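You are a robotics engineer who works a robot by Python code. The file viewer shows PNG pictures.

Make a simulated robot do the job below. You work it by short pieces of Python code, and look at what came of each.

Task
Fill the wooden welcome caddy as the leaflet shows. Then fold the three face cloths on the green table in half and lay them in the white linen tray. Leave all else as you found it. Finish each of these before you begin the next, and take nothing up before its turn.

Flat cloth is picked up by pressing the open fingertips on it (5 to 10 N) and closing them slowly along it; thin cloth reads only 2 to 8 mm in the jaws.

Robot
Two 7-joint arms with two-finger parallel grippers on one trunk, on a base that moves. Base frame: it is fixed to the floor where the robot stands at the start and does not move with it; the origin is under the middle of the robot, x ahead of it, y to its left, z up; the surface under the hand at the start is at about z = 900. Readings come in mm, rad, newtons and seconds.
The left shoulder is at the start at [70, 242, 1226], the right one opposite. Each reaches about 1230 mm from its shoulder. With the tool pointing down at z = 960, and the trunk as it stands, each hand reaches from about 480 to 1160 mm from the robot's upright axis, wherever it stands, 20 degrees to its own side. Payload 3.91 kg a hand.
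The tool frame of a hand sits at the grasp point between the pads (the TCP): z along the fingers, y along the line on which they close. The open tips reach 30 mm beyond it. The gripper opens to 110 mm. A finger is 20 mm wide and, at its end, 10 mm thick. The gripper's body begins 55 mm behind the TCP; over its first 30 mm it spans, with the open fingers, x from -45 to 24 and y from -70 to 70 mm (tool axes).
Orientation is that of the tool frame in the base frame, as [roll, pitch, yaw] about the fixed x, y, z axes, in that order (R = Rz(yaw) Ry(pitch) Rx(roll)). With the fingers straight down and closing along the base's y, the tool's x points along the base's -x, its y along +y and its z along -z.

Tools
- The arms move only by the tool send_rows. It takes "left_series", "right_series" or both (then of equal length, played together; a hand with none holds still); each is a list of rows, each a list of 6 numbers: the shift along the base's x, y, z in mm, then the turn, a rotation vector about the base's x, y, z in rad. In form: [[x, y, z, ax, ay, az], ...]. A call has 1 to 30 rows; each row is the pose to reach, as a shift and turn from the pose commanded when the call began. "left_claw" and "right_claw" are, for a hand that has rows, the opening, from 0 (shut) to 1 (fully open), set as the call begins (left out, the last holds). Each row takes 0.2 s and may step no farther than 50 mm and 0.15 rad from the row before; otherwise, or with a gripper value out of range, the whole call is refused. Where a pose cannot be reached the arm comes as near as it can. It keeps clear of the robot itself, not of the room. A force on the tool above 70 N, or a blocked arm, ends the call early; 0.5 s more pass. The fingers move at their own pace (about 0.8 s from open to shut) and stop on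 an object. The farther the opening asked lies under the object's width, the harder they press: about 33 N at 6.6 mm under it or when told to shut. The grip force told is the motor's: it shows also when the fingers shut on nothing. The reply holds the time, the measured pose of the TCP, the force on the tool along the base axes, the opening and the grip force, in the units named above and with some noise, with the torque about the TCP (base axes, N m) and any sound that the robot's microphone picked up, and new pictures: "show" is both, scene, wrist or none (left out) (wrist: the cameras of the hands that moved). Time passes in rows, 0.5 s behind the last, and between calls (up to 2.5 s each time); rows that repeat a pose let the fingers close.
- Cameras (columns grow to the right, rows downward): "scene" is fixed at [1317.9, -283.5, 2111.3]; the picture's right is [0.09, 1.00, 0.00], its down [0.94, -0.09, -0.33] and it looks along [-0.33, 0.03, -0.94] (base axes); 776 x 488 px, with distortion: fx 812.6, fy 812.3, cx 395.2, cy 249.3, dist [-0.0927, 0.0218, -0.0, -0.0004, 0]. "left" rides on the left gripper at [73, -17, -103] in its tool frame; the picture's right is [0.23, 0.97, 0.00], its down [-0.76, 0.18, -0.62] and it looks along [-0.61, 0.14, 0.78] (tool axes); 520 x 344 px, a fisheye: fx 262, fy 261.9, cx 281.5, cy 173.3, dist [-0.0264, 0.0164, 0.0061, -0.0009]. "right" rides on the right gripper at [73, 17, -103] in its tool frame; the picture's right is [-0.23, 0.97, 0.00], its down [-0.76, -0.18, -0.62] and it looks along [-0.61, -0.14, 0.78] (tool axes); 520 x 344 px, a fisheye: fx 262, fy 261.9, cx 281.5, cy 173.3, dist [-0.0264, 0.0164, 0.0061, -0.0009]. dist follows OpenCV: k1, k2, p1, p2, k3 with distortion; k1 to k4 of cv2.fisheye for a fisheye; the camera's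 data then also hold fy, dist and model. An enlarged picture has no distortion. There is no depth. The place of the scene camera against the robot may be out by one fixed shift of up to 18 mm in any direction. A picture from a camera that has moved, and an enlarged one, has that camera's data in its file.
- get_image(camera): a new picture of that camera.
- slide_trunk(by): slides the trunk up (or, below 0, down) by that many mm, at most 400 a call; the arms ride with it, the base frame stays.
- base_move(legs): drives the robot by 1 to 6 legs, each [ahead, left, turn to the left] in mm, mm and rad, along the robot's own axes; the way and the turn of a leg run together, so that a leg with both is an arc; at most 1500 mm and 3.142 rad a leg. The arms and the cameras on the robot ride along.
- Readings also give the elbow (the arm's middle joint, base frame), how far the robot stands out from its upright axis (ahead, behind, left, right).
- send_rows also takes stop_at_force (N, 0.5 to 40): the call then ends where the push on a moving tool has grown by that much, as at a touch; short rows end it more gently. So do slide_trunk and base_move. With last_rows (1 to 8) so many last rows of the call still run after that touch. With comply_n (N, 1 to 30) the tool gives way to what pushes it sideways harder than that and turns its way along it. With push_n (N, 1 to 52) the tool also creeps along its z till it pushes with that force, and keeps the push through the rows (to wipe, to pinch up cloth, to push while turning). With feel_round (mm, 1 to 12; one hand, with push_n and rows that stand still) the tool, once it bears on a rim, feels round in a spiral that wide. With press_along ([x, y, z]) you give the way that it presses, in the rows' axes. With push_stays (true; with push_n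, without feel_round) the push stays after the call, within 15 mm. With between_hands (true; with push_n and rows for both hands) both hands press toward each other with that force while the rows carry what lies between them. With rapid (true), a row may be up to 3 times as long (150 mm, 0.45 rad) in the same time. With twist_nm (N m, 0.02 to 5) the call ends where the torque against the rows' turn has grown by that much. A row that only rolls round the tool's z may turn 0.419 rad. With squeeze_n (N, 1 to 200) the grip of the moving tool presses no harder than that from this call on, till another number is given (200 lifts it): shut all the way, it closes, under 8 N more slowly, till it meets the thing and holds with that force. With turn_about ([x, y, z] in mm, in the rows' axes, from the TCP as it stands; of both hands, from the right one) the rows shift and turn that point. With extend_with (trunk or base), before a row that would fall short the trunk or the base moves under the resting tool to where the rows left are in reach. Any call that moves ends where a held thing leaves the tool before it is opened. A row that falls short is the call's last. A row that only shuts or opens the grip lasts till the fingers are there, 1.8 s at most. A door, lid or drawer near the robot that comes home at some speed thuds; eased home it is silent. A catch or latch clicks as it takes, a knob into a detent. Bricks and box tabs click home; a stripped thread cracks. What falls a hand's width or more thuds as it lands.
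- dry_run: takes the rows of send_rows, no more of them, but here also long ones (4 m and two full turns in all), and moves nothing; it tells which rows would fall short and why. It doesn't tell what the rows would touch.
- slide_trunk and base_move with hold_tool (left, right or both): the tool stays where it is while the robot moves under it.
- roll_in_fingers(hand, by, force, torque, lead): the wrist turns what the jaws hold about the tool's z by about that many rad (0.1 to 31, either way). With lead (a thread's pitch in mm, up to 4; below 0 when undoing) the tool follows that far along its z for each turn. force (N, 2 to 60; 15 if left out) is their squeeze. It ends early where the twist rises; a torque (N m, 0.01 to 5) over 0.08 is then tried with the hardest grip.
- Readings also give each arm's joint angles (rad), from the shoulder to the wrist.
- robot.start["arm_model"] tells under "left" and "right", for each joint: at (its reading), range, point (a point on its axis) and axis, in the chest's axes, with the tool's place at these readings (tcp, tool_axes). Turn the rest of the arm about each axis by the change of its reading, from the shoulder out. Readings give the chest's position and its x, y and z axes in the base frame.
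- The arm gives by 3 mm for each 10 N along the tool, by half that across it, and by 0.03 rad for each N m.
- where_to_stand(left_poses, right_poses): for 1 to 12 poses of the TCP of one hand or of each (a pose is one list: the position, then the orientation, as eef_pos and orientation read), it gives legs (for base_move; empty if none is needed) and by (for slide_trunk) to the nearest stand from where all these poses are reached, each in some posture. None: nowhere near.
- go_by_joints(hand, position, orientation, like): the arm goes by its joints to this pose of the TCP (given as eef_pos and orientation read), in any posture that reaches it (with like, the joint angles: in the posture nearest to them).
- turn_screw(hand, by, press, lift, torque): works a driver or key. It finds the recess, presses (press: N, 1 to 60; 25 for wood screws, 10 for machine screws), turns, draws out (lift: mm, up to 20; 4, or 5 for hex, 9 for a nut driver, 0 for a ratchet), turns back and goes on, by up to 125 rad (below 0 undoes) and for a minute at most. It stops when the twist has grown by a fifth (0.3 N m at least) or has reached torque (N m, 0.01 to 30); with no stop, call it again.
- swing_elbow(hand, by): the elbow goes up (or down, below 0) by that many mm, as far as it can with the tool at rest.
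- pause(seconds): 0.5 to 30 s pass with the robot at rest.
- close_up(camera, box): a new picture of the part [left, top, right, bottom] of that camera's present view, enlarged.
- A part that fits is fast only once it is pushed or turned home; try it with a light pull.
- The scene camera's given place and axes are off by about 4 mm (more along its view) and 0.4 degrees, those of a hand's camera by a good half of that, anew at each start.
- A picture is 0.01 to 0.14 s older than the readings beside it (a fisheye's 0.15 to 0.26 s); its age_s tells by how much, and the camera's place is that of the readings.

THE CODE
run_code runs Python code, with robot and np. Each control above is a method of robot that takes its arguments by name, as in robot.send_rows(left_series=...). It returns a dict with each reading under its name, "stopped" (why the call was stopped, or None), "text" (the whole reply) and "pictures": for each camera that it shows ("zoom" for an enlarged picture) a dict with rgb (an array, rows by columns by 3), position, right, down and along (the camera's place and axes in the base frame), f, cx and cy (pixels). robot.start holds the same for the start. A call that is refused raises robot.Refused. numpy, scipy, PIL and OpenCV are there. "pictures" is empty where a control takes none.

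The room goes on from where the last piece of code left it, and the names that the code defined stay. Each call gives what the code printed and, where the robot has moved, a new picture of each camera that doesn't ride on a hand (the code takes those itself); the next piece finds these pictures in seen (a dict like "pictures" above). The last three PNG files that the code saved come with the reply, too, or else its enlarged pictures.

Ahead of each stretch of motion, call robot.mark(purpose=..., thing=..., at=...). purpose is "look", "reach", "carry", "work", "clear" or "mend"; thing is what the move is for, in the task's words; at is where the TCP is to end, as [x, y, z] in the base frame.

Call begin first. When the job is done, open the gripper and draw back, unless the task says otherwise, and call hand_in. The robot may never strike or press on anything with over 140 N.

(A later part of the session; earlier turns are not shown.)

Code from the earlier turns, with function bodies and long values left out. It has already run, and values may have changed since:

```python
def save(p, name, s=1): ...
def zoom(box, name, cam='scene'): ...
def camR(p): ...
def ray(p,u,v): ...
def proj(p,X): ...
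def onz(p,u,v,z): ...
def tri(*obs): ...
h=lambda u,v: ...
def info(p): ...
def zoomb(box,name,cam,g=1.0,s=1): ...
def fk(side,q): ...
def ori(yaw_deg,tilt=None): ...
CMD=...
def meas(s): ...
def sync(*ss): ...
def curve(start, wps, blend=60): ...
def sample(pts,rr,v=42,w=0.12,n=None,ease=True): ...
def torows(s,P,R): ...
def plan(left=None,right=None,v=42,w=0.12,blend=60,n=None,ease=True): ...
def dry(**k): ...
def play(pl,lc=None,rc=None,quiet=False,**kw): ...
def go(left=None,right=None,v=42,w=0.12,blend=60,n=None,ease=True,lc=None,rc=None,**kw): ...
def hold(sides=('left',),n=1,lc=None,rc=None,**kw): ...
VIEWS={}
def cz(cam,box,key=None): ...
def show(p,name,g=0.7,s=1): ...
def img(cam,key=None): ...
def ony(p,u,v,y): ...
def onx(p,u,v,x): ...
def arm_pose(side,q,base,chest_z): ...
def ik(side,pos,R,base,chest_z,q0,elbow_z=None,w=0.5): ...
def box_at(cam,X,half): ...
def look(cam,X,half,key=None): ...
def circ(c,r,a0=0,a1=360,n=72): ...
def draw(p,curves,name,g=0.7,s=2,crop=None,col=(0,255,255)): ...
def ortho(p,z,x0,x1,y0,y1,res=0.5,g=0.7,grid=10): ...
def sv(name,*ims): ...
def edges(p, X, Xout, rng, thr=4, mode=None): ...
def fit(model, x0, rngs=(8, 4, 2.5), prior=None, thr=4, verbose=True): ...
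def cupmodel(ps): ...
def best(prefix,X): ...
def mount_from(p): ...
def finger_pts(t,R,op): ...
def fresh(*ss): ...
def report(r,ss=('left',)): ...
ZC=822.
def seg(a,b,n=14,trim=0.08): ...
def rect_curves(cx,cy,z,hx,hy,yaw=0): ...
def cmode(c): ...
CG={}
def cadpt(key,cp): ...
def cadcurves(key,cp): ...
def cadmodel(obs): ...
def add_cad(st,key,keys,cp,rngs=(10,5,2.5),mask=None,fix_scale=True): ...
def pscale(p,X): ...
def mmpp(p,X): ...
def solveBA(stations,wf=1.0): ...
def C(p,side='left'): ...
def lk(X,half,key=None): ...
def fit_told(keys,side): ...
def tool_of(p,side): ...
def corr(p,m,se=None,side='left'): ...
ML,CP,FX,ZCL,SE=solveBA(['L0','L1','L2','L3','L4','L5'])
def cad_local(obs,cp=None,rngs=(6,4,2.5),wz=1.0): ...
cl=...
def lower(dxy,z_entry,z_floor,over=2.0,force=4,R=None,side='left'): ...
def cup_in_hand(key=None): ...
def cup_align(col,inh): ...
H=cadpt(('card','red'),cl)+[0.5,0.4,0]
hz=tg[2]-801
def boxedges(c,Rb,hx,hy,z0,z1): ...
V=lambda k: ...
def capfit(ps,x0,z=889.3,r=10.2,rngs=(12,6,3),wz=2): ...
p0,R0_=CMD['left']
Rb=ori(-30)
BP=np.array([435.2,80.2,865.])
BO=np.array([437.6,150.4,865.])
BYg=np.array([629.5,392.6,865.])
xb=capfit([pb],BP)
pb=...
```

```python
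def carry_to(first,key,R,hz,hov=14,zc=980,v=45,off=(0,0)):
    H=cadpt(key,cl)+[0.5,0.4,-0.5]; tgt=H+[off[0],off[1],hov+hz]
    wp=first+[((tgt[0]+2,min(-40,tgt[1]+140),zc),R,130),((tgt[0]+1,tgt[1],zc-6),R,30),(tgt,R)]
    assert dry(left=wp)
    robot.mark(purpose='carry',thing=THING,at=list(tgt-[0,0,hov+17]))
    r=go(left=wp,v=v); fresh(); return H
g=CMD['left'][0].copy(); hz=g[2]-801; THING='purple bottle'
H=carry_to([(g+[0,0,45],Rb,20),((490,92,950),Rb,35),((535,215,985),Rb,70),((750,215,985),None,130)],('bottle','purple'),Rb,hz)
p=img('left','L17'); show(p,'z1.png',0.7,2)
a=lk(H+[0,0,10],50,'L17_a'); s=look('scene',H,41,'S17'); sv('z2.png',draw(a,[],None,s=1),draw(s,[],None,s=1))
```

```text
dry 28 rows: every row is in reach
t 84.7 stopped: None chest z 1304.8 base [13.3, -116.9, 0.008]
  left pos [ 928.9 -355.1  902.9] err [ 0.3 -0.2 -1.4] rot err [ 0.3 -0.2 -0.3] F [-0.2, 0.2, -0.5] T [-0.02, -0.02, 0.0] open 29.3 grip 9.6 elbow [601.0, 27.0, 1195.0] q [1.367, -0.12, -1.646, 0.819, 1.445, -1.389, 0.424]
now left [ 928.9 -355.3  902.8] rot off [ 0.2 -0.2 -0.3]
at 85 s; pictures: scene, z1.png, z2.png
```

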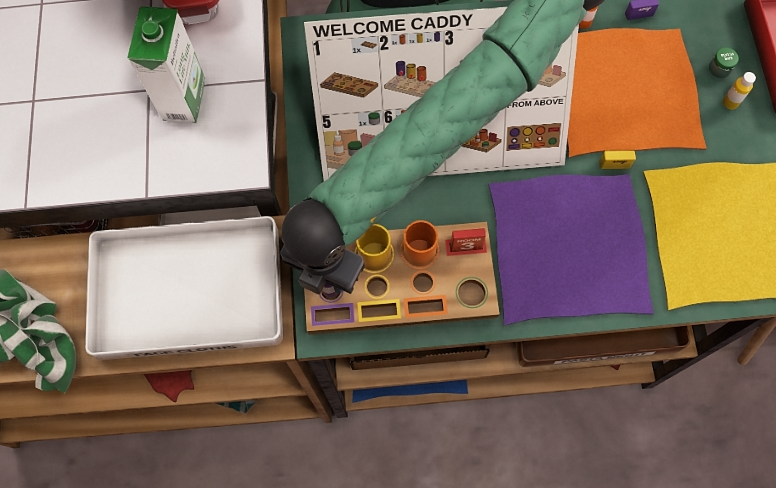

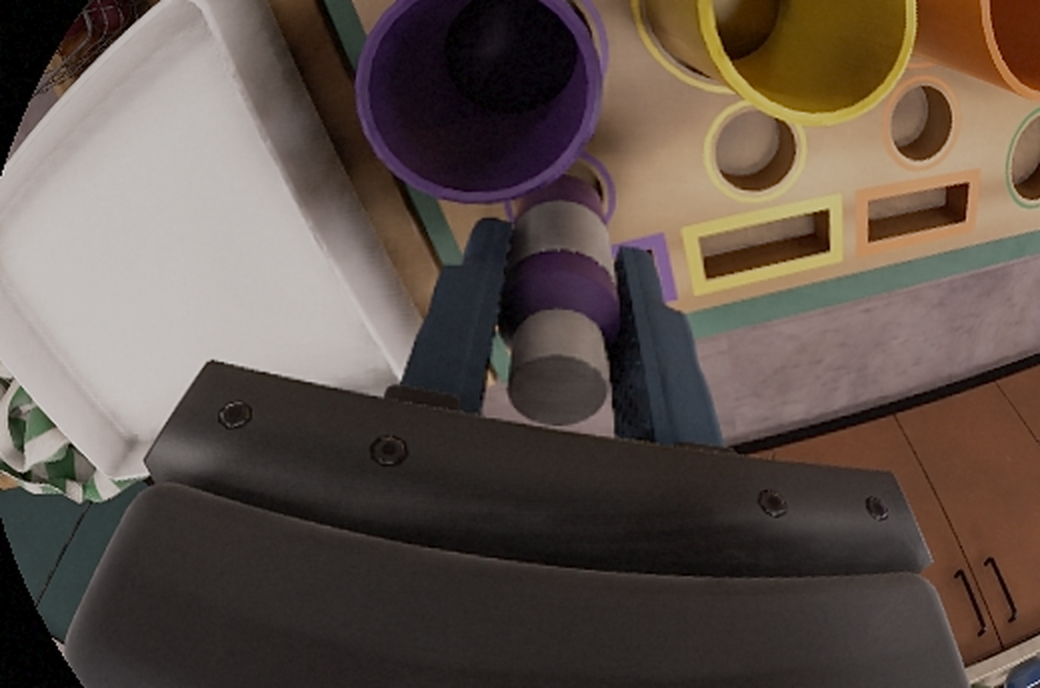

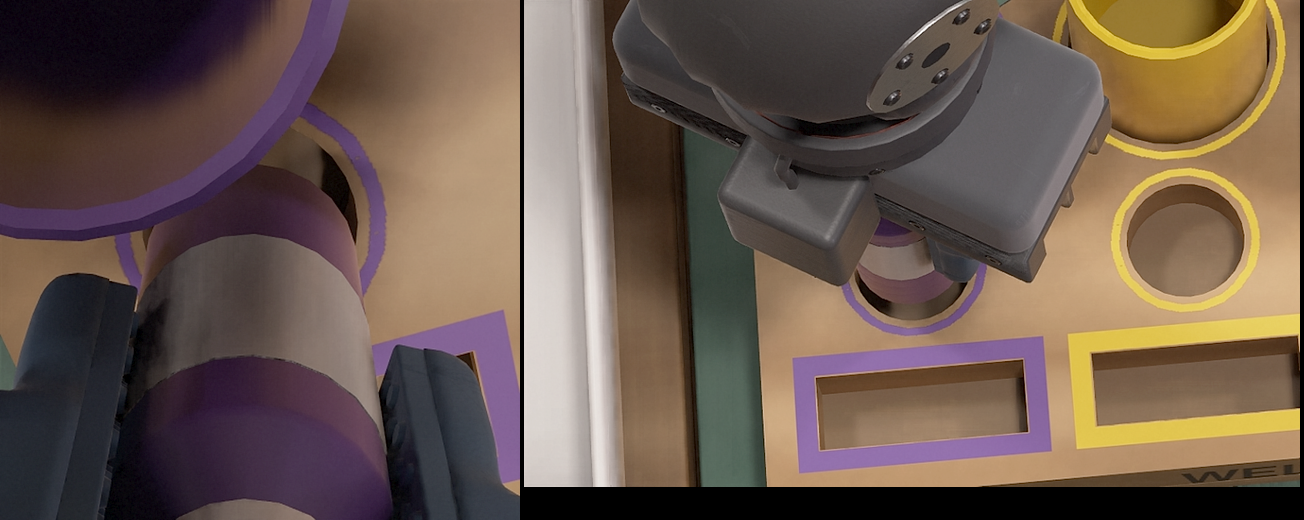

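```python
def round_align(key,hz,rad,arc_h,arc_s,others,ring_arc=None,rs=(7,4,2.5)):
    H=cadpt(key,cl); a=lk(H+[0,0,10],50); obs=[(lk(cadpt(k,cl),45),[k]) for k in others]
    c=cad_local(obs,cl+[0.5,0.4,0,0,0],wz=3); H=cadpt(key,c); t,R=tool_of(a,'left'); f0=t+R.apply([0,0,hz]); zb=f0[2]
    xb=fit(lambda x:[(a,circ([x[0],x[1],zb],rad,*arc_h,40),circ([x[0],x[1],zb],rad+1,*arc_h,40),None)],f0[:2],rngs=rs,prior=lambda x:[R.inv().apply(np.r_[x-f0[:2],0])[1]*3])
    xh=H[:2]
    if ring_arc:
        rr=CG[key][2]*CP[4]; xh=fit(lambda x:[(a,circ([x[0],x[1],H[2]],rr,*ring_arc,40),circ([x[0],x[1],H[2]],rr+1,*ring_arc,40),cmode(key[1]))],H[:2],rngs=(5,2.5),prior=lambda x:(x-H[:2])*4)
    s=look('scene',H,41); zs=ZC+(zb-H[2])/CP[4]; hs=CG[key]
    xs=fit(lambda x:[(s,circ([x[0],x[1],zs],rad/CP[4],*arc_s,40),circ([x[0],x[1],zs],rad+2,*arc_s,40),None)],hs[:2]+xb-xh,rngs=(4,2.5))
    e1=xb-xh; e2=xs-hs[:2]; print('hole',H,xh,'foot',f0,xb,'hand err',e1,'scene err',e2)
    uv=proj(s,[*xs,zs])[0]; cr=[max(0,uv[0]-130),max(0,uv[1]-130),uv[0]+130,uv[1]+130]
    sv('z1.png',draw(a,[circ([*xb,zb],rad),circ([*xh,H[2]],CG[key][2]*CP[4])],None,s=1),draw(s,[circ([*xs,zs],rad/CP[4],n=36)],None,s=2,crop=cr))
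    return e1,e2
e1,e2=round_align(('bottle','purple'),hz,14.7,(75,160),(-60,65),[('bottle','yellow'),('soap','yellow')],(60,150))
```

```text
fit [912.42, -241.95, 825.84, 0.0, 0.98] n [63, 14, 14, 14, 14] med res px 0.24
fit [929.22, -354.95] n [39] med res px 0.23
fit [928.89, -355.36] n [36] med res px 0.28
fit [933.01, -355.33] n [36] med res px 0.22
hole [ 928.9 -355.3  825.8] [ 928.9 -355.4] foot [ 929.1 -355.1  838.3] [ 929.2 -354.9] hand err [0.3 0.4] scene err [0.5 0.1]
at 85 s; pictures: z1.png
```

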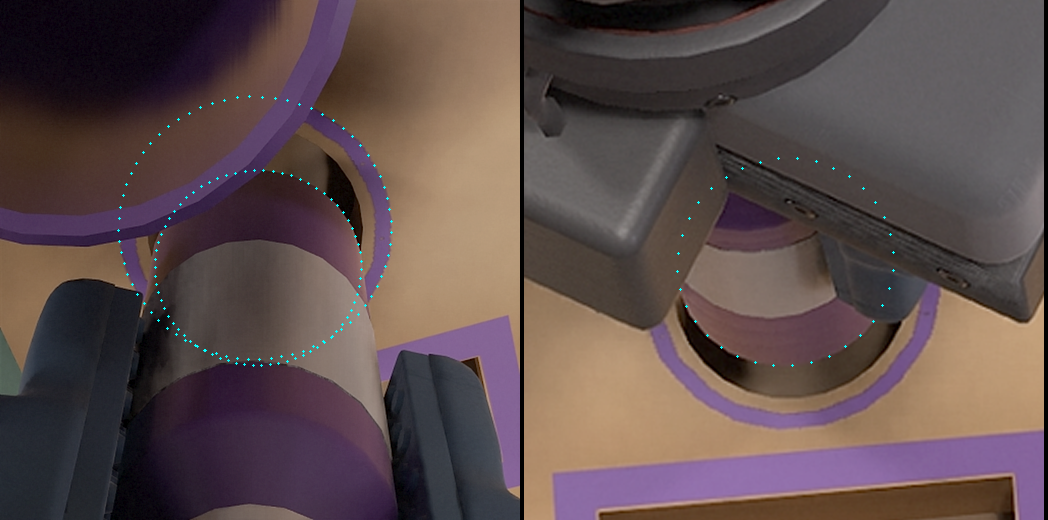

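```python
r=lower(-(e1+e2)/2,825.8+hz,808.8+hz,over=2.5); fresh()
p0,R0_=CMD['left']; print('foot z',p0[2]-hz)
assert p0[2]-hz<810.5
show(lk(H+[0,0,10],50),'z3.png')
def grip_bottle(B):
    pb=lk(B+[0,0,24],50); xb=capfit([pb],B); print(xb[:2]-B[:2]); assert np.abs(xb[:2]-B[:2]).max()<4
    g=np.r_[xb[:2],865]; Rg=CMD['left'][1]
    go(left=[(g+[0,0,30],Rg,10),(g,Rg)],v=28,quiet=True)
    r=hold(lc=0,squeeze_n=12); fresh(); assert 27<r['left_opening']<31
    return CMD['left'][0].copy()
robot.mark(purpose='clear',thing='purple bottle',at=list(p0+[0,0,80]))
r=hold(lc=50,quiet=True)
THING='yellow bottle'; robot.mark(purpose='reach',thing=THING,at=list(BYg))
r=go(left=[(p0+[0,0,85],R0_,25),((890,-40,970),None,150),(BYg+[5,-10,105],Rb,40),(BYg+[0,0,58],Rb)],v=47); fresh()
g=grip_bottle(BYg); hz=g[2]-801
H=carry_to([(g+[0,0,110],Rb,50),((790,190,985),None,130)],('bottle','yellow'),Rb,hz)
e1,e2=round_align(('bottle','yellow'),hz,14.7,(75,160),(-60,65),[('bottle','orange'),('soap','orange')],(60,150))
```

```text
t 87.4 stopped: stopped in row 10 (left hand): the force on the tool changed by as much as was asked; the commanded pose now lies on the row's line, as far along as the tool got chest z 1304.7 base [13.3, -116.9, 0.008]
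  left pos [ 928.1 -355.2  873.3] err [-0.4  0.4  2. ] rot err [ 0.2 -0.1 -0.3] F [0.1, 0.1, 0.1] T [-0.02, -0.01, 0.01] open 29.3 grip 9.9 elbow [596.0, 20.0, 1177.0] q [1.332, -0.134, -1.646, 0.782, 1.422, -1.365, 0.405]
  >> ["stopped in row 10 (left hand): the force on the tool changed by as much as was asked; the commanded pose now lies on the row's line, as far along as the tool got"]
now left [ 928.1 -355.2  873.3] rot off [-0.  -0.1 -0. ]
foot z 808.7583596628773
t 93.4 stopped: None chest z 1304.6 base [13.3, -116.9, 0.008]
  left pos [630.1 392.5 924.5] err [ 0.6 -0.1  1.5] rot err [-0.  -0.1  0.1] F [-0.4, 0.1, 0.0] T [-0.01, -0.04, 0.0] open 50.3 grip 0.1 elbow [218.0, 648.0, 1268.0] q [1.335, 1.367, -1.676, 1.986, 1.381, -1.278, 0.124]
now left [630.2 392.4 924.4] rot off [-0.  -0.1  0.1]
fit [630.03, 391.64, 889.35, 10.2] n [40] med res px 0.38
[ 0.5 -1. ]
t 96.8 stopped: None chest z 1304.6 base [13.3, -116.9, 0.008]
  left pos [629.5 391.3 865. ] err [-0.5 -0.3  0. ] rot err [-0.  -0.1  0.1] F [-0.7, -0.9, 1.8] T [-0.07, 0.07, 0.01] open 29.3 grip 9.6 elbow [232.0, 643.0, 1250.0] q [1.255, 1.33, -1.695, 1.939, 1.328, -1.194, 0.134]
now left [629.5 391.2 865. ] rot off [-0.1 -0.1  0.1]
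dry 24 rows: every row is in reach
t 102.4 stopped: None chest z 1304.1 base [13.3, -116.9, 0.008]
  left pos [ 928.4 -278.3  903. ] err [-0.1  1.4 -0.7] rot err [-0.1  0.   0.2] F [-0.3, 0.1, -0.5] T [-0.01, -0.03, 0.0] open 29.3 grip 9.1 elbow [610.0, 111.0, 1194.0] q [1.37, 0.037, -1.641, 0.997, 1.438, -1.389, 0.452]
now left [ 928.3 -278.3  903. ] rot off [-0.1  0.1  0.1]
fit [912.09, -240.9, 825.63, 0.0, 0.98] n [55, 14, 14, 14, 14] med res px 0.19
fit [927.03, -277.48] n [39] med res px 0.26
fit [928.52, -279.27] n [35] med res px 0.26
fit [931.23, -276.33] n [33] med res px 0.13
hole [ 928.4 -279.1  825.6] [ 928.5 -279.3] foot [ 928.2 -278.4  839. ] [ 927.  -277.5] hand err [-1.5  1.8] scene err [-1.3  2.5]
at 102 s; pictures: scene, z3.png, z1.png
```

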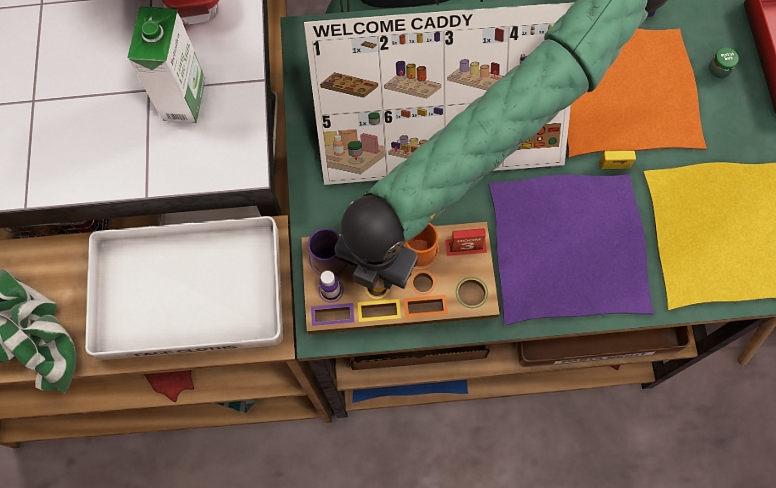

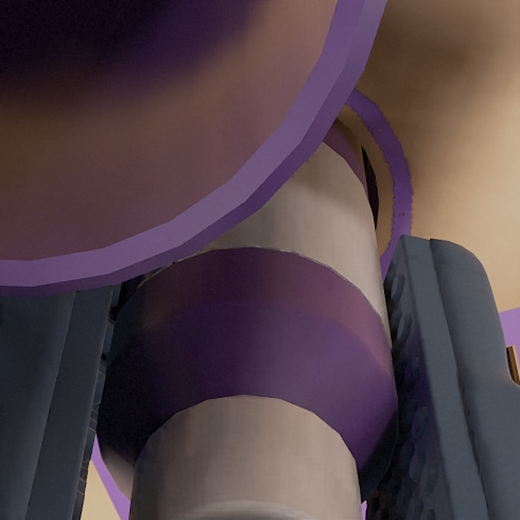

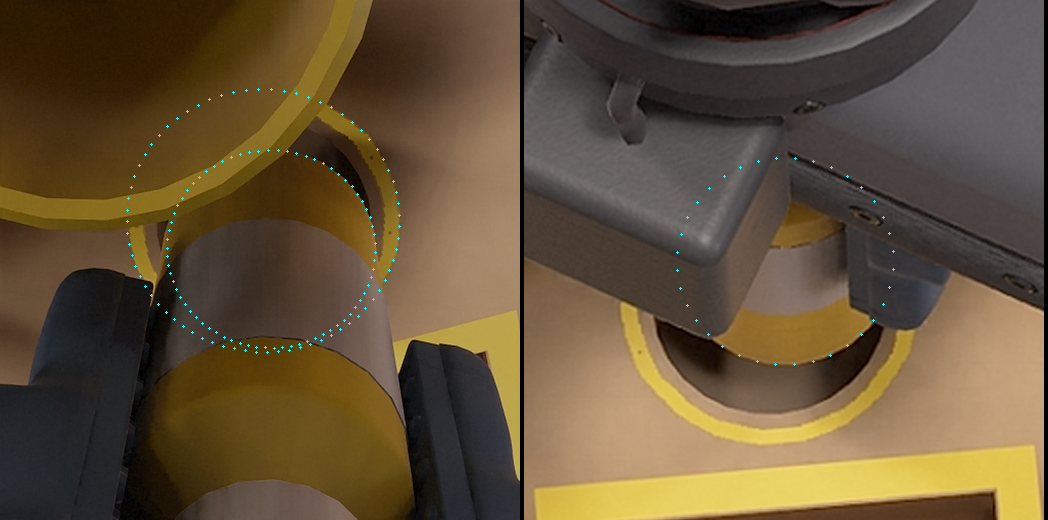

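```python
r=lower(-(0.6*e1+0.4*e2),825.8+hz,808.8+hz,over=2.5); fresh()
p0,R0_=CMD['left']; print('foot z',p0[2]-hz)
assert p0[2]-hz<810.5
wp=[(p0+[0,0,85],R0_,25),((890,-30,970),None,120),((720,235,980),None,120),((500,200,965),Rb,60),(BO+[14,6,78],Rb,14),(BO+[0,0,55],Rb)]
assert dry(left=wp)
robot.mark(purpose='clear',thing='yellow bottle',at=list(p0+[0,0,80]))
r=hold(lc=50,quiet=True)
THING='orange bottle'; robot.mark(purpose='reach',thing=THING,at=list(BO))
r=go(left=wp,v=47); fresh()
lk([469,-72,830],45,'L19_osoap'); lk([429,266,830],50,'L19_psoap')
g=grip_bottle(BO); hz=g[2]-801
lk([429,266,830],50,'L20_psoap')
H=carry_to([(g+[0,0,45],Rb,20),((520,205,975),Rb,60),((750,215,985),None,130)],('bottle','orange'),Rb,hz)
e1,e2=round_align(('bottle','orange'),hz,14.7,(75,160),(-60,65),[('jar','green')],(60,150))
```

```text
t 104.6 stopped: None chest z 1304.2 base [13.3, -116.9, 0.008]
  left pos [ 930.2 -280.5  872.9] err [ 0.5 -0.1  2.1] rot err [-0.   0.1  0.2] F [-1.0, 0.0, 2.1] T [0.01, 0.01, 0.01] open 29.3 grip 10.0 elbow [606.0, 100.0, 1177.0] q [1.335, 0.016, -1.642, 0.948, 1.417, -1.365, 0.429]
now left [ 930.1 -280.5  872.9] rot off [-0.   0.1  0.2]
foot z 808.957827262134
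dry 24 rows: every row is in reach
t 110.7 stopped: None chest z 1305.5 base [13.3, -116.9, 0.008]
  left pos [438.  149.8 919.2] err [ 0.4 -0.6 -0.8] rot err [ 0.1 -0.   0.1] F [-0.3, 0.0, 0.0] T [-0.01, -0.04, 0.0] open 50.3 grip 0.0 elbow [293.0, 618.0, 1226.0] q [1.246, 1.199, -1.768, 2.499, 1.086, -1.375, 0.833]
now left [438.  149.7 919.1] rot off [ 0.1 -0.   0.1]
fit [438.27, 149.06, 889.38, 10.2] n [39] med res px 0.32
[ 0.7 -1.3]
t 114.1 stopped: None chest z 1304.6 base [13.3, -116.9, 0.008]
  left pos [437.9 148.9 864.4] err [-0.4 -0.2 -0.6] rot err [0.1 0.1 0.1] F [-0.2, 0.3, 0.3] T [-0.04, -0.06, 0.0] open 29.3 grip 9.5 elbow [301.0, 610.0, 1204.0] q [1.183, 1.168, -1.822, 2.438, 0.986, -1.314, 0.841]
now left [437.9 148.9 864.3] rot off [0.1 0.  0.1]
dry 23 rows: every row is in reach
t 119.0 stopped: None chest z 1305.2 base [13.3, -116.9, 0.008]
  left pos [ 929.1 -205.9  902.6] err [ 0.6 -1.3 -0.5] rot err [0.1 0.1 0.1] F [-0.3, 0.0, -0.9] T [0.01, -0.02, 0.01] open 29.3 grip 9.5 elbow [608.0, 179.0, 1196.0] q [1.372, 0.162, -1.641, 1.114, 1.431, -1.386, 0.443]
now left [ 929.2 -206.1  902.6] rot off [0.1 0.  0.1]
fit [912.19, -243.48, 825.52, 0.0, 0.98] n [72] med res px 0.29
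fit [928.4, -205.17] n [39] med res px 0.29
fit [928.49, -206.54] n [34] med res px 0.25
fit [932.83, -202.44] n [39] med res px 0.23
hole [ 928.4 -206.6  825.5] [ 928.5 -206.5] foot [ 929.1 -206.   839.3] [ 928.4 -205.2] hand err [-0.1  1.4] scene err [ 0.2 -0. ]
at 119 s; pictures: scene, z1.png
```

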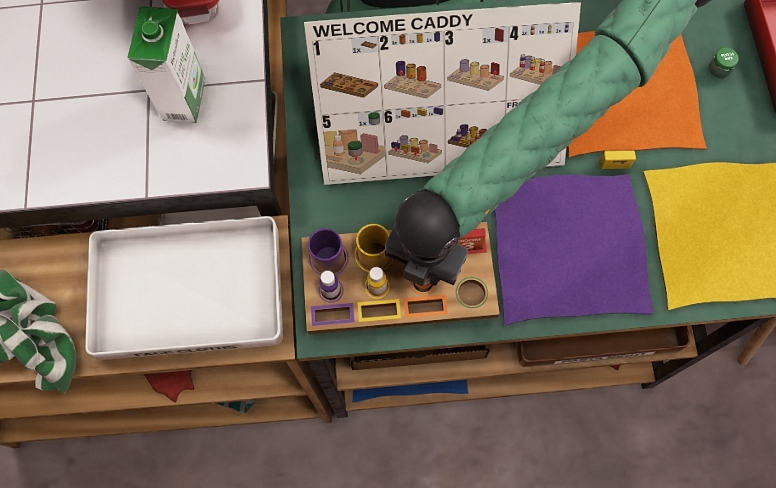

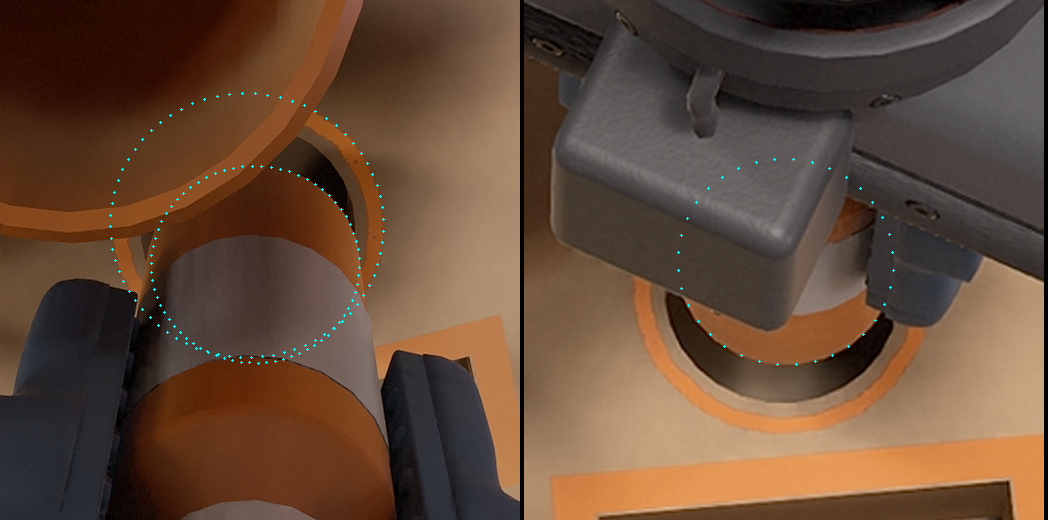

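```python
def scene_shift(keys):
    out=[]
    for k in keys:
        g=CG[k]; s=look('scene',[g[0],g[1],ZC],41)
        if len(g)==3: x=fit(lambda v:[(s,circ([v[0],v[1],ZC],g[2]),circ([v[0],v[1],ZC],g[2]+1),cmode(k[1]))],g[:2],rngs=(10,4,2),verbose=False)
        else: x=fit(lambda v:[(s,X,Xo,cmode(k[1])) for X,Xo in rect_curves(v[0],v[1],ZC,g[2],g[3])],g[:2],rngs=(10,4,2),verbose=False)
        print(k,np.round(x-g[:2],2).tolist()); out.append(x-g[:2])
    return out
sh=scene_shift([('soap','purple'),('soap','yellow'),('soap','orange'),('jar','green')])
```

```text
('soap', 'purple') [0.11, -0.07]
('soap', 'yellow') [0.05, -0.1]
('soap', 'orange') [-0.07, -0.08]
('jar', 'green') [-0.08, -0.08]
at 119 s; pictures: 381_zoom.png, 383_zoom.png, 385_zoom.png
```

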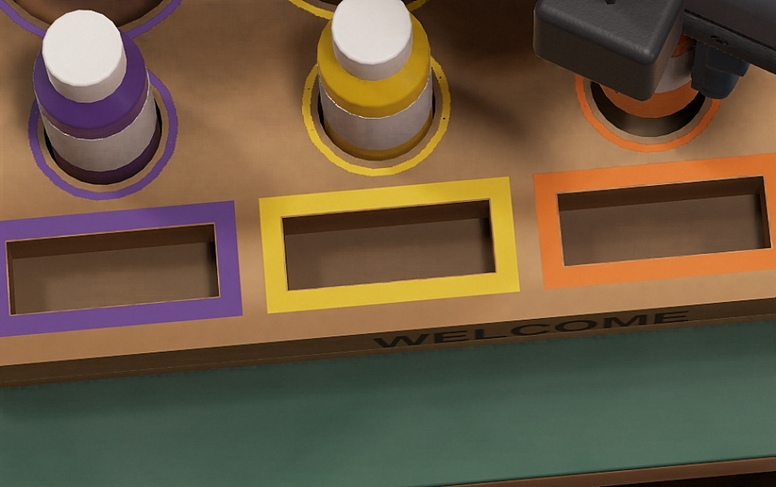

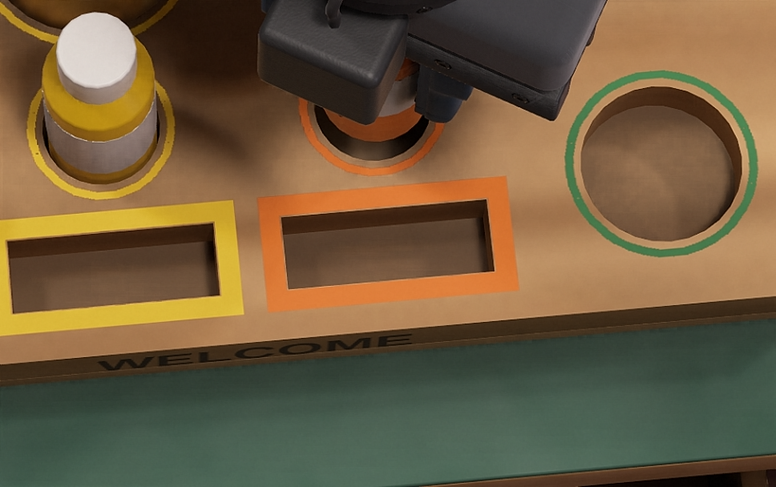

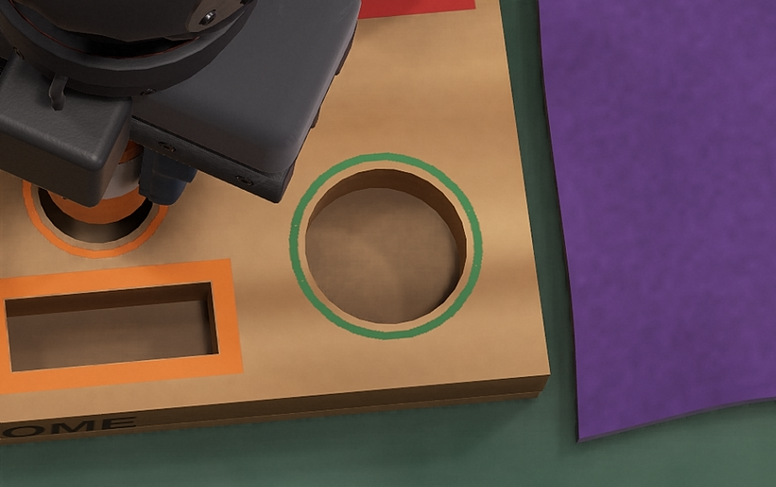

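```python
fresh()
e1b,e2b=round_align(('bottle','orange'),hz,14.7,(75,160),(-60,65),[('jar','green')],(60,150))
e=(e1+e2+e1b+e2b)/4; print(e)
r=lower(-e,825.8+hz,808.8+hz,over=2.5); fresh()
p0,R0_=CMD['left']; print('foot z',p0[2]-hz)
sv('z2.png',*[draw(V(k),[],None,s=1) for k in ('L9_jar','L10_jar','L1_back')])
sv('z3.png',*[ortho(V(k),842,525,595,350,420,0.2,grid=5) for k in ('L9_jar','L10_jar','L1_back','L0_4')])
```

```text
now left [ 929.2 -206.1  902.6] rot off [0.1 0.  0.1]
fit [912.19, -243.48, 825.52, 0.0, 0.98] n [72] med res px 0.26
fit [928.39, -205.17] n [40] med res px 0.31
fit [928.5, -206.54] n [34] med res px 0.27
fit [932.82, -202.44] n [39] med res px 0.22
hole [ 928.4 -206.6  825.5] [ 928.5 -206.5] foot [ 929.1 -206.   839.3] [ 928.4 -205.2] hand err [-0.1  1.4] scene err [ 0.2 -0. ]
[0.1 0.7]
t 121.7 stopped: stopped in row 10 (left hand): the force on the tool changed by as much as was asked; the commanded pose now lies on the row's line, as far along as the tool got chest z 1305.1 base [13.3, -116.9, 0.008]
  left pos [ 929.1 -205.8  872.3] err [-0.   1.   2.2] rot err [0.1 0.1 0.1] F [-0.2, 0.3, -0.3] T [-0.03, -0.05, 0.01] open 29.3 grip 9.9 elbow [605.0, 173.0, 1178.0] q [1.337, 0.152, -1.642, 1.082, 1.408, -1.363, 0.429]
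  >> ["stopped in row 10 (left hand): the force on the tool changed by as much as was asked; the commanded pose now lies on the row's line, as far along as the tool got"]
now left [ 929.1 -205.8  872.2] rot off [-0. -0. -0.]
foot z 808.9256430183855
at 122 s; pictures: scene, z1.png, z2.png, z3.png
```

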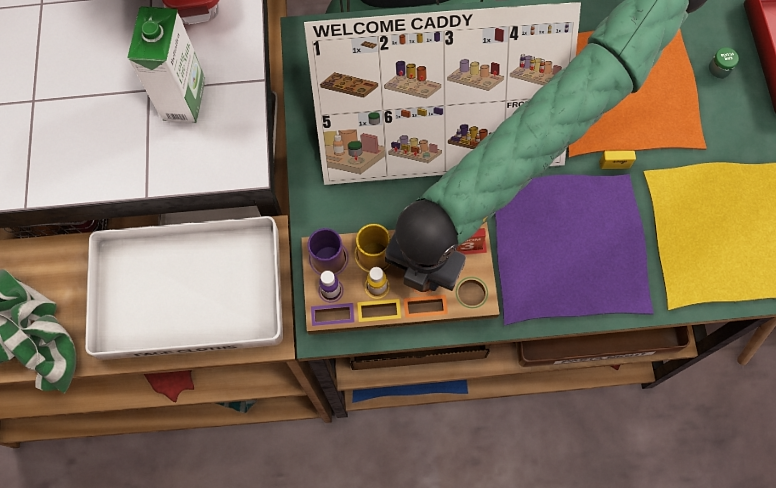

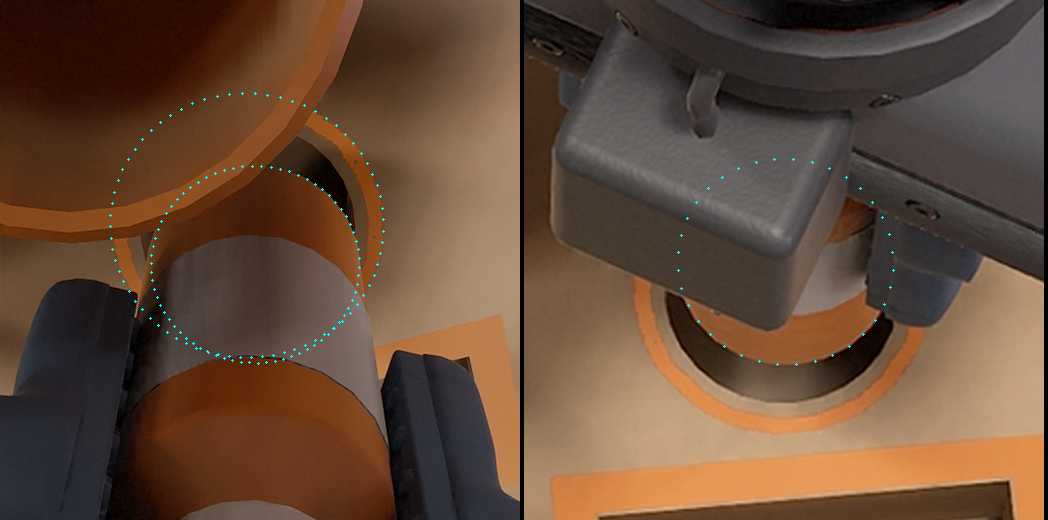

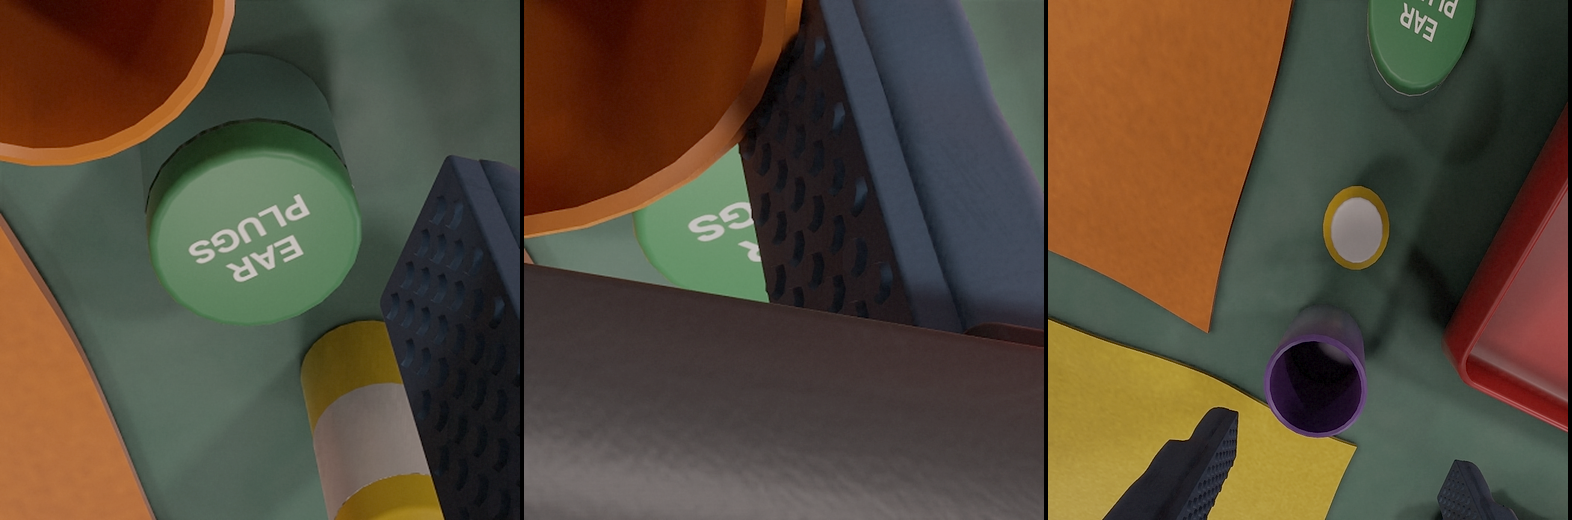

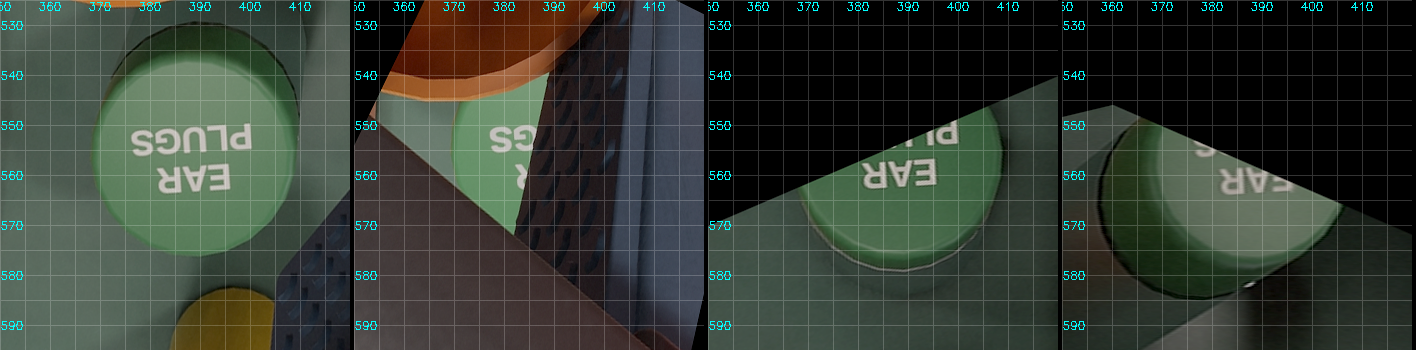

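```python
Rj=ori(-60); J=np.array([556,388.5,852.])
wp=[(p0+[0,0,85],R0_,25),((880,-10,970),None,120),(J+[25,-25,105],Rj,50),(J+[0,0,50],Rj)]
assert dry(left=wp)
robot.mark(purpose='clear',thing='orange bottle',at=list(p0+[0,0,80]))
r=hold(lc=62,quiet=True)
THING='ear-plug jar'; robot.mark(purpose='reach',thing=THING,at=list(J))
r=go(left=wp,v=47); fresh()
pj=lk(J+[0,0,-15],60,'L21_jar'); show(pj,'z1.png',0.7,1.5)
sv('z3.png',ortho(pj,843,525,595,350,420,0.15,grid=5),ortho(V('L9_jar'),843,525,595,350,420,0.15,grid=5),ortho(pj,801,525,595,350,420,0.15,grid=5))
```

```text
dry 21 rows: every row is in reach
t 127.9 stopped: None chest z 1306.3 base [13.3, -116.9, 0.008]
  left pos [555.8 388.7 903. ] err [-0.2  0.2  1. ] rot err [-0.4 -0.3  0.1] F [-0.5, 0.2, 0.1] T [-0.02, -0.06, 0.01] open 62.2 grip 0.0 elbow [166.0, 660.0, 1276.0] q [1.29, 1.464, -1.717, 2.115, 1.311, -1.213, -0.351]
now left [555.8 388.6 903. ] rot off [-0.4 -0.3  0.1]
at 128 s; pictures: scene, z1.png, z3.png
```

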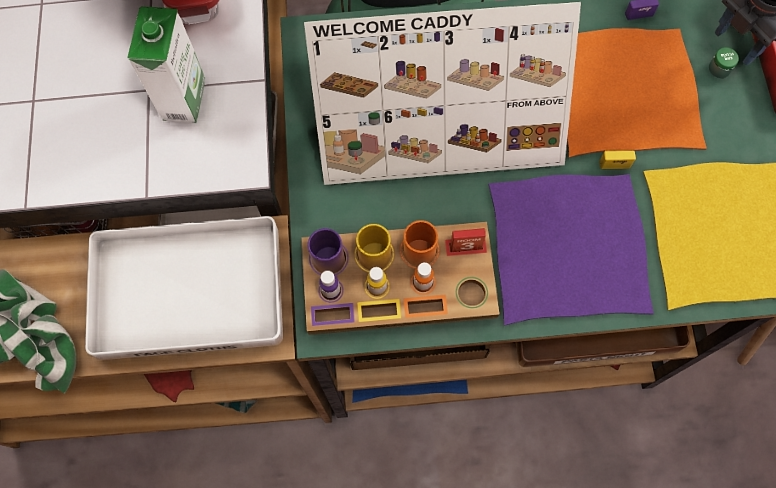

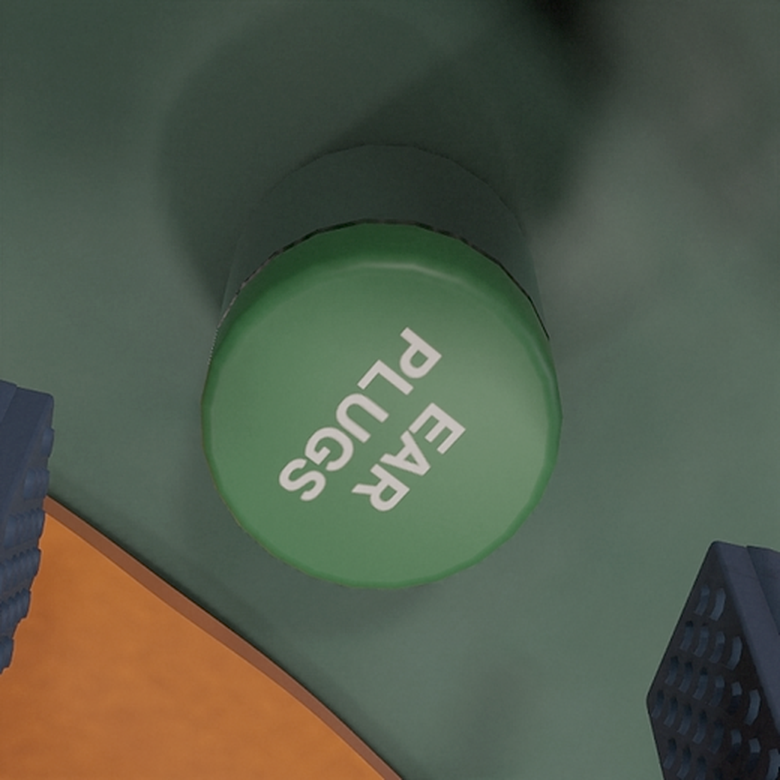

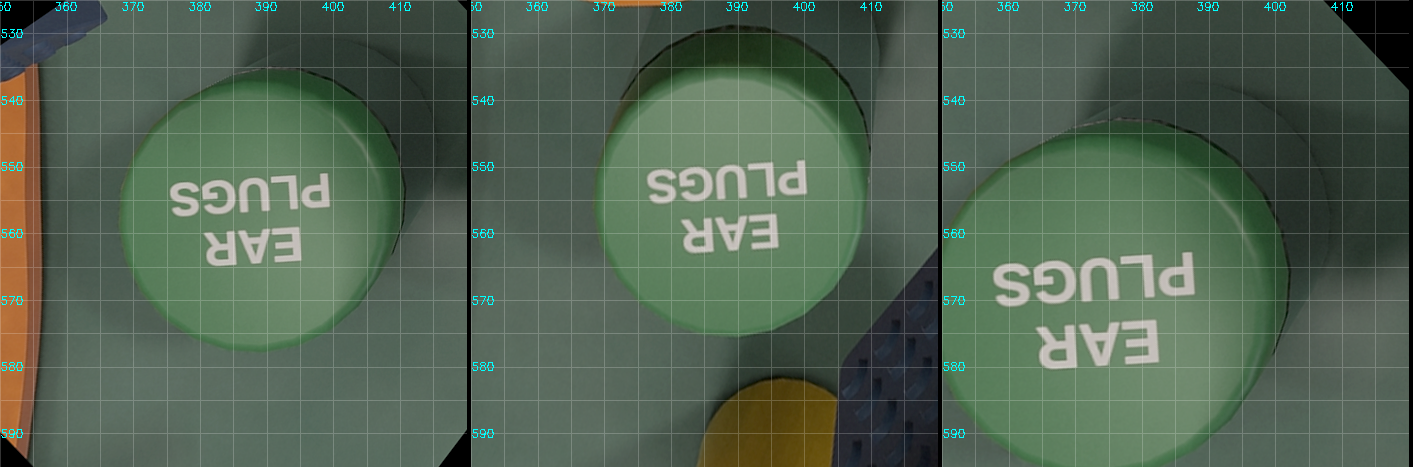

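```python
g=np.array([557.5,388.2,852.])
go(left=[(g+[0,0,28],Rj,10),(g,Rj)],v=28,quiet=True)
r=hold(lc=0,squeeze_n=12); fresh(); assert 38<r['left_opening']<43
g=CMD['left'][0].copy(); hz=g[2]-801
H=cadpt(('jar','green'),cl)+[0.5,0,-0.5]; tgt=H+[0,0,14+hz]
wp=[(g+[0,0,85],Rj,45),((800,200,945),None,130),((tgt[0],tgt[1]+15,935),Rj,35),(tgt,Rj)]
assert dry(left=wp); robot.mark(purpose='carry',thing=THING,at=list(tgt-[0,0,31]))
r=go(left=wp,v=45); fresh()
a=lk(H+[0,0,10],60); s=look('scene',H,41); sv('z2.png',draw(a,[circ(CMD['left'][0]-[0,0,hz],20.4)],None,s=1),draw(s,[],None,s=1))
```

```text
t 131.3 stopped: None chest z 1306.3 base [13.3, -116.9, 0.008]
  left pos [557.  388.2 852.2] err [-0.5  0.   0.2] rot err [-0.4  0.   0.2] F [0.1, 0.8, 1.9] T [0.0, -0.05, 0.01] open 41.0 grip 10.3 elbow [185.0, 655.0, 1261.0] q [1.22, 1.421, -1.738, 2.065, 1.26, -1.143, -0.335]
now left [557.  388.1 852.1] rot off [-0.3 -0.   0.2]
dry 20 rows: every row is in reach
t 136.3 stopped: None chest z 1305.9 base [13.3, -116.9, 0.008]
  left pos [ 951.9 -126.7  890.8] err [-0.5  1.  -0.1] rot err [-0.1  0.   0.1] F [-0.5, 0.2, -0.3] T [-0.02, -0.05, -0.01] open 41.0 grip 9.8 elbow [600.0, 229.0, 1196.0] q [1.367, 0.255, -1.649, 1.117, 1.442, -1.358, -0.166]
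now left [ 952.  -126.8  890.6] rot off [-0.1 -0.1  0.1]
at 136 s; pictures: scene, z2.png
```

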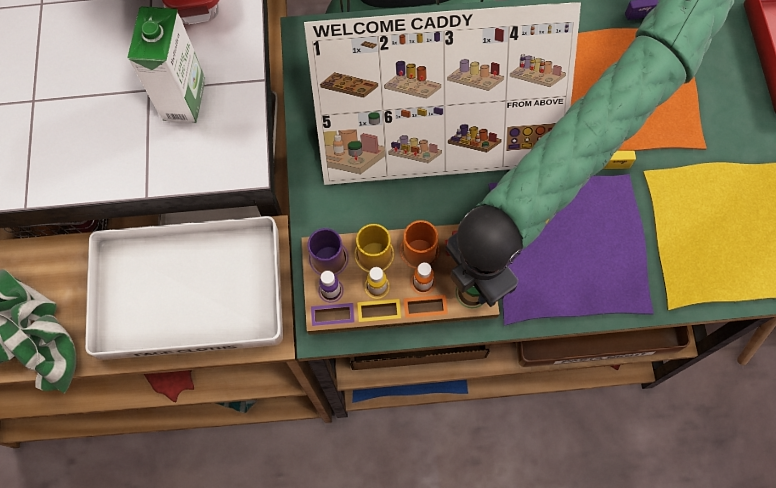

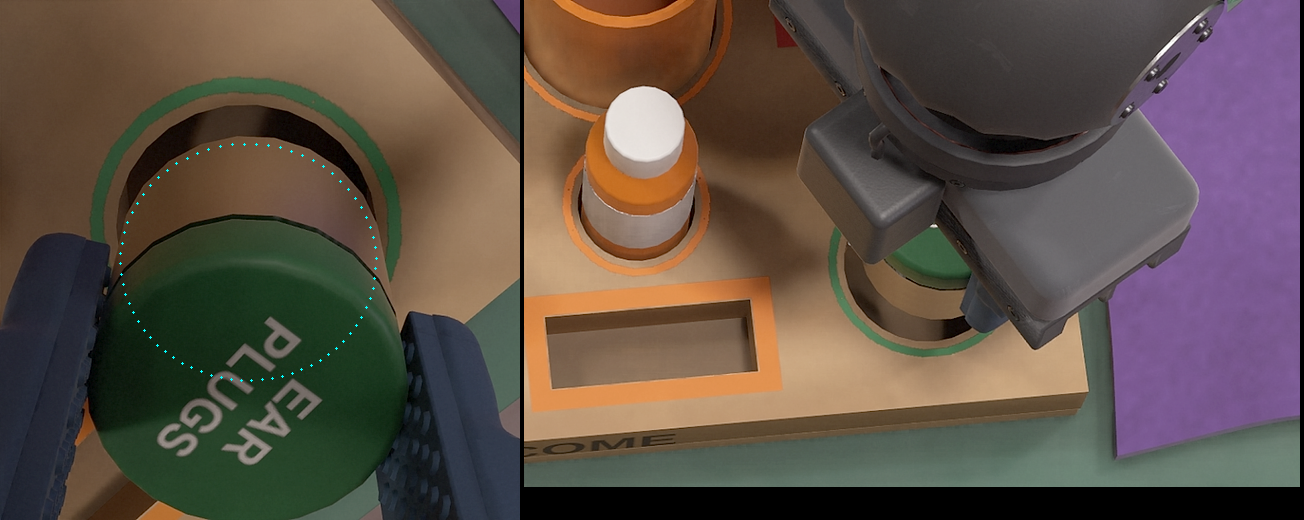

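```python
key=('jar','green'); rad=20.7; rr=CG[key][2]*CP[4]
t,Rt=tool_of(a,'left'); f0=t+Rt.apply([0.8,0,hz]); zb=f0[2]
xh=fit(lambda x:[(a,circ(x,rr,45,200,50),circ(x,rr+1,45,200,50),cmode('green'))],H,rngs=(8,4,2.5),prior=lambda x:[(x[2]-825.6)*5])
xb=fit(lambda x:[(a,circ([x[0],x[1],zb],rad,60,190,40),circ([x[0],x[1],zb],rad+1,60,190,40),None)],f0[:2],rngs=(7,3))
zs=ZC+(zb-xh[2])/CP[4]; hs=CG[key]
xs=fit(lambda x:[(s,circ([x[0],x[1],zs],rad/CP[4],-85,25,40),circ([x[0],x[1],zs],rad+2,-85,25,40),None)],hs[:2]+xb-xh[:2],rngs=(4,2.5))
e1=xb-xh[:2]; e2=xs-hs[:2]; print(e1,e2)
sv('z1.png',draw(a,[circ([*xb,zb],rad),circ(xh,rr)],None,s=1),draw(s,[circ([*xs,zs],rad/CP[4],n=36)],None,s=1))
assert np.abs(e1-e2).max()<1.5
r=lower(-(e1+e2)/2,825.8+hz,808.8+hz,over=2.0); fresh()
p0,R0_=CMD['left']; print('foot z',p0[2]-hz)
sv('z2.png',*[draw(V(k),[],None,s=1) for k in ('L6_osoap','L7_osoap','L19_osoap')])
sv('z3.png',*[draw(V(k),[],None,s=1) for k in ('L9_psoap','L10_psoap','L20_psoap')])
```

```text
fit [951.98, -127.66, 825.63] n [50] med res px 0.26
fit [951.66, -125.97] n [40] med res px 0.48
fit [956.26, -121.85] n [38] med res px 0.19
[-0.3  1.7] [-0.8  2. ]
t 139.1 stopped: stopped in row 10 (left hand): the force on the tool changed by as much as was asked; the commanded pose now lies on the row's line, as far along as the tool got chest z 1305.8 base [13.3, -116.9, 0.008]
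  left pos [ 952.6 -128.8  860.1] err [ 0.1 -0.1  2.2] rot err [-0.1  0.   0.2] F [-0.4, 0.1, -0.2] T [-0.02, -0.04, 0.0] open 41.0 grip 10.0 elbow [598.0, 220.0, 1177.0] q [1.332, 0.237, -1.648, 1.08, 1.421, -1.335, -0.182]
  >> ["stopped in row 10 (left hand): the force on the tool changed by as much as was asked; the commanded pose now lies on the row's line, as far along as the tool got"]
now left [ 952.5 -128.7  860. ] rot off [ 0.  -0.1 -0.1]
foot z 808.8485047502589
at 139 s; pictures: scene, z1.png, z2.png, z3.png
```

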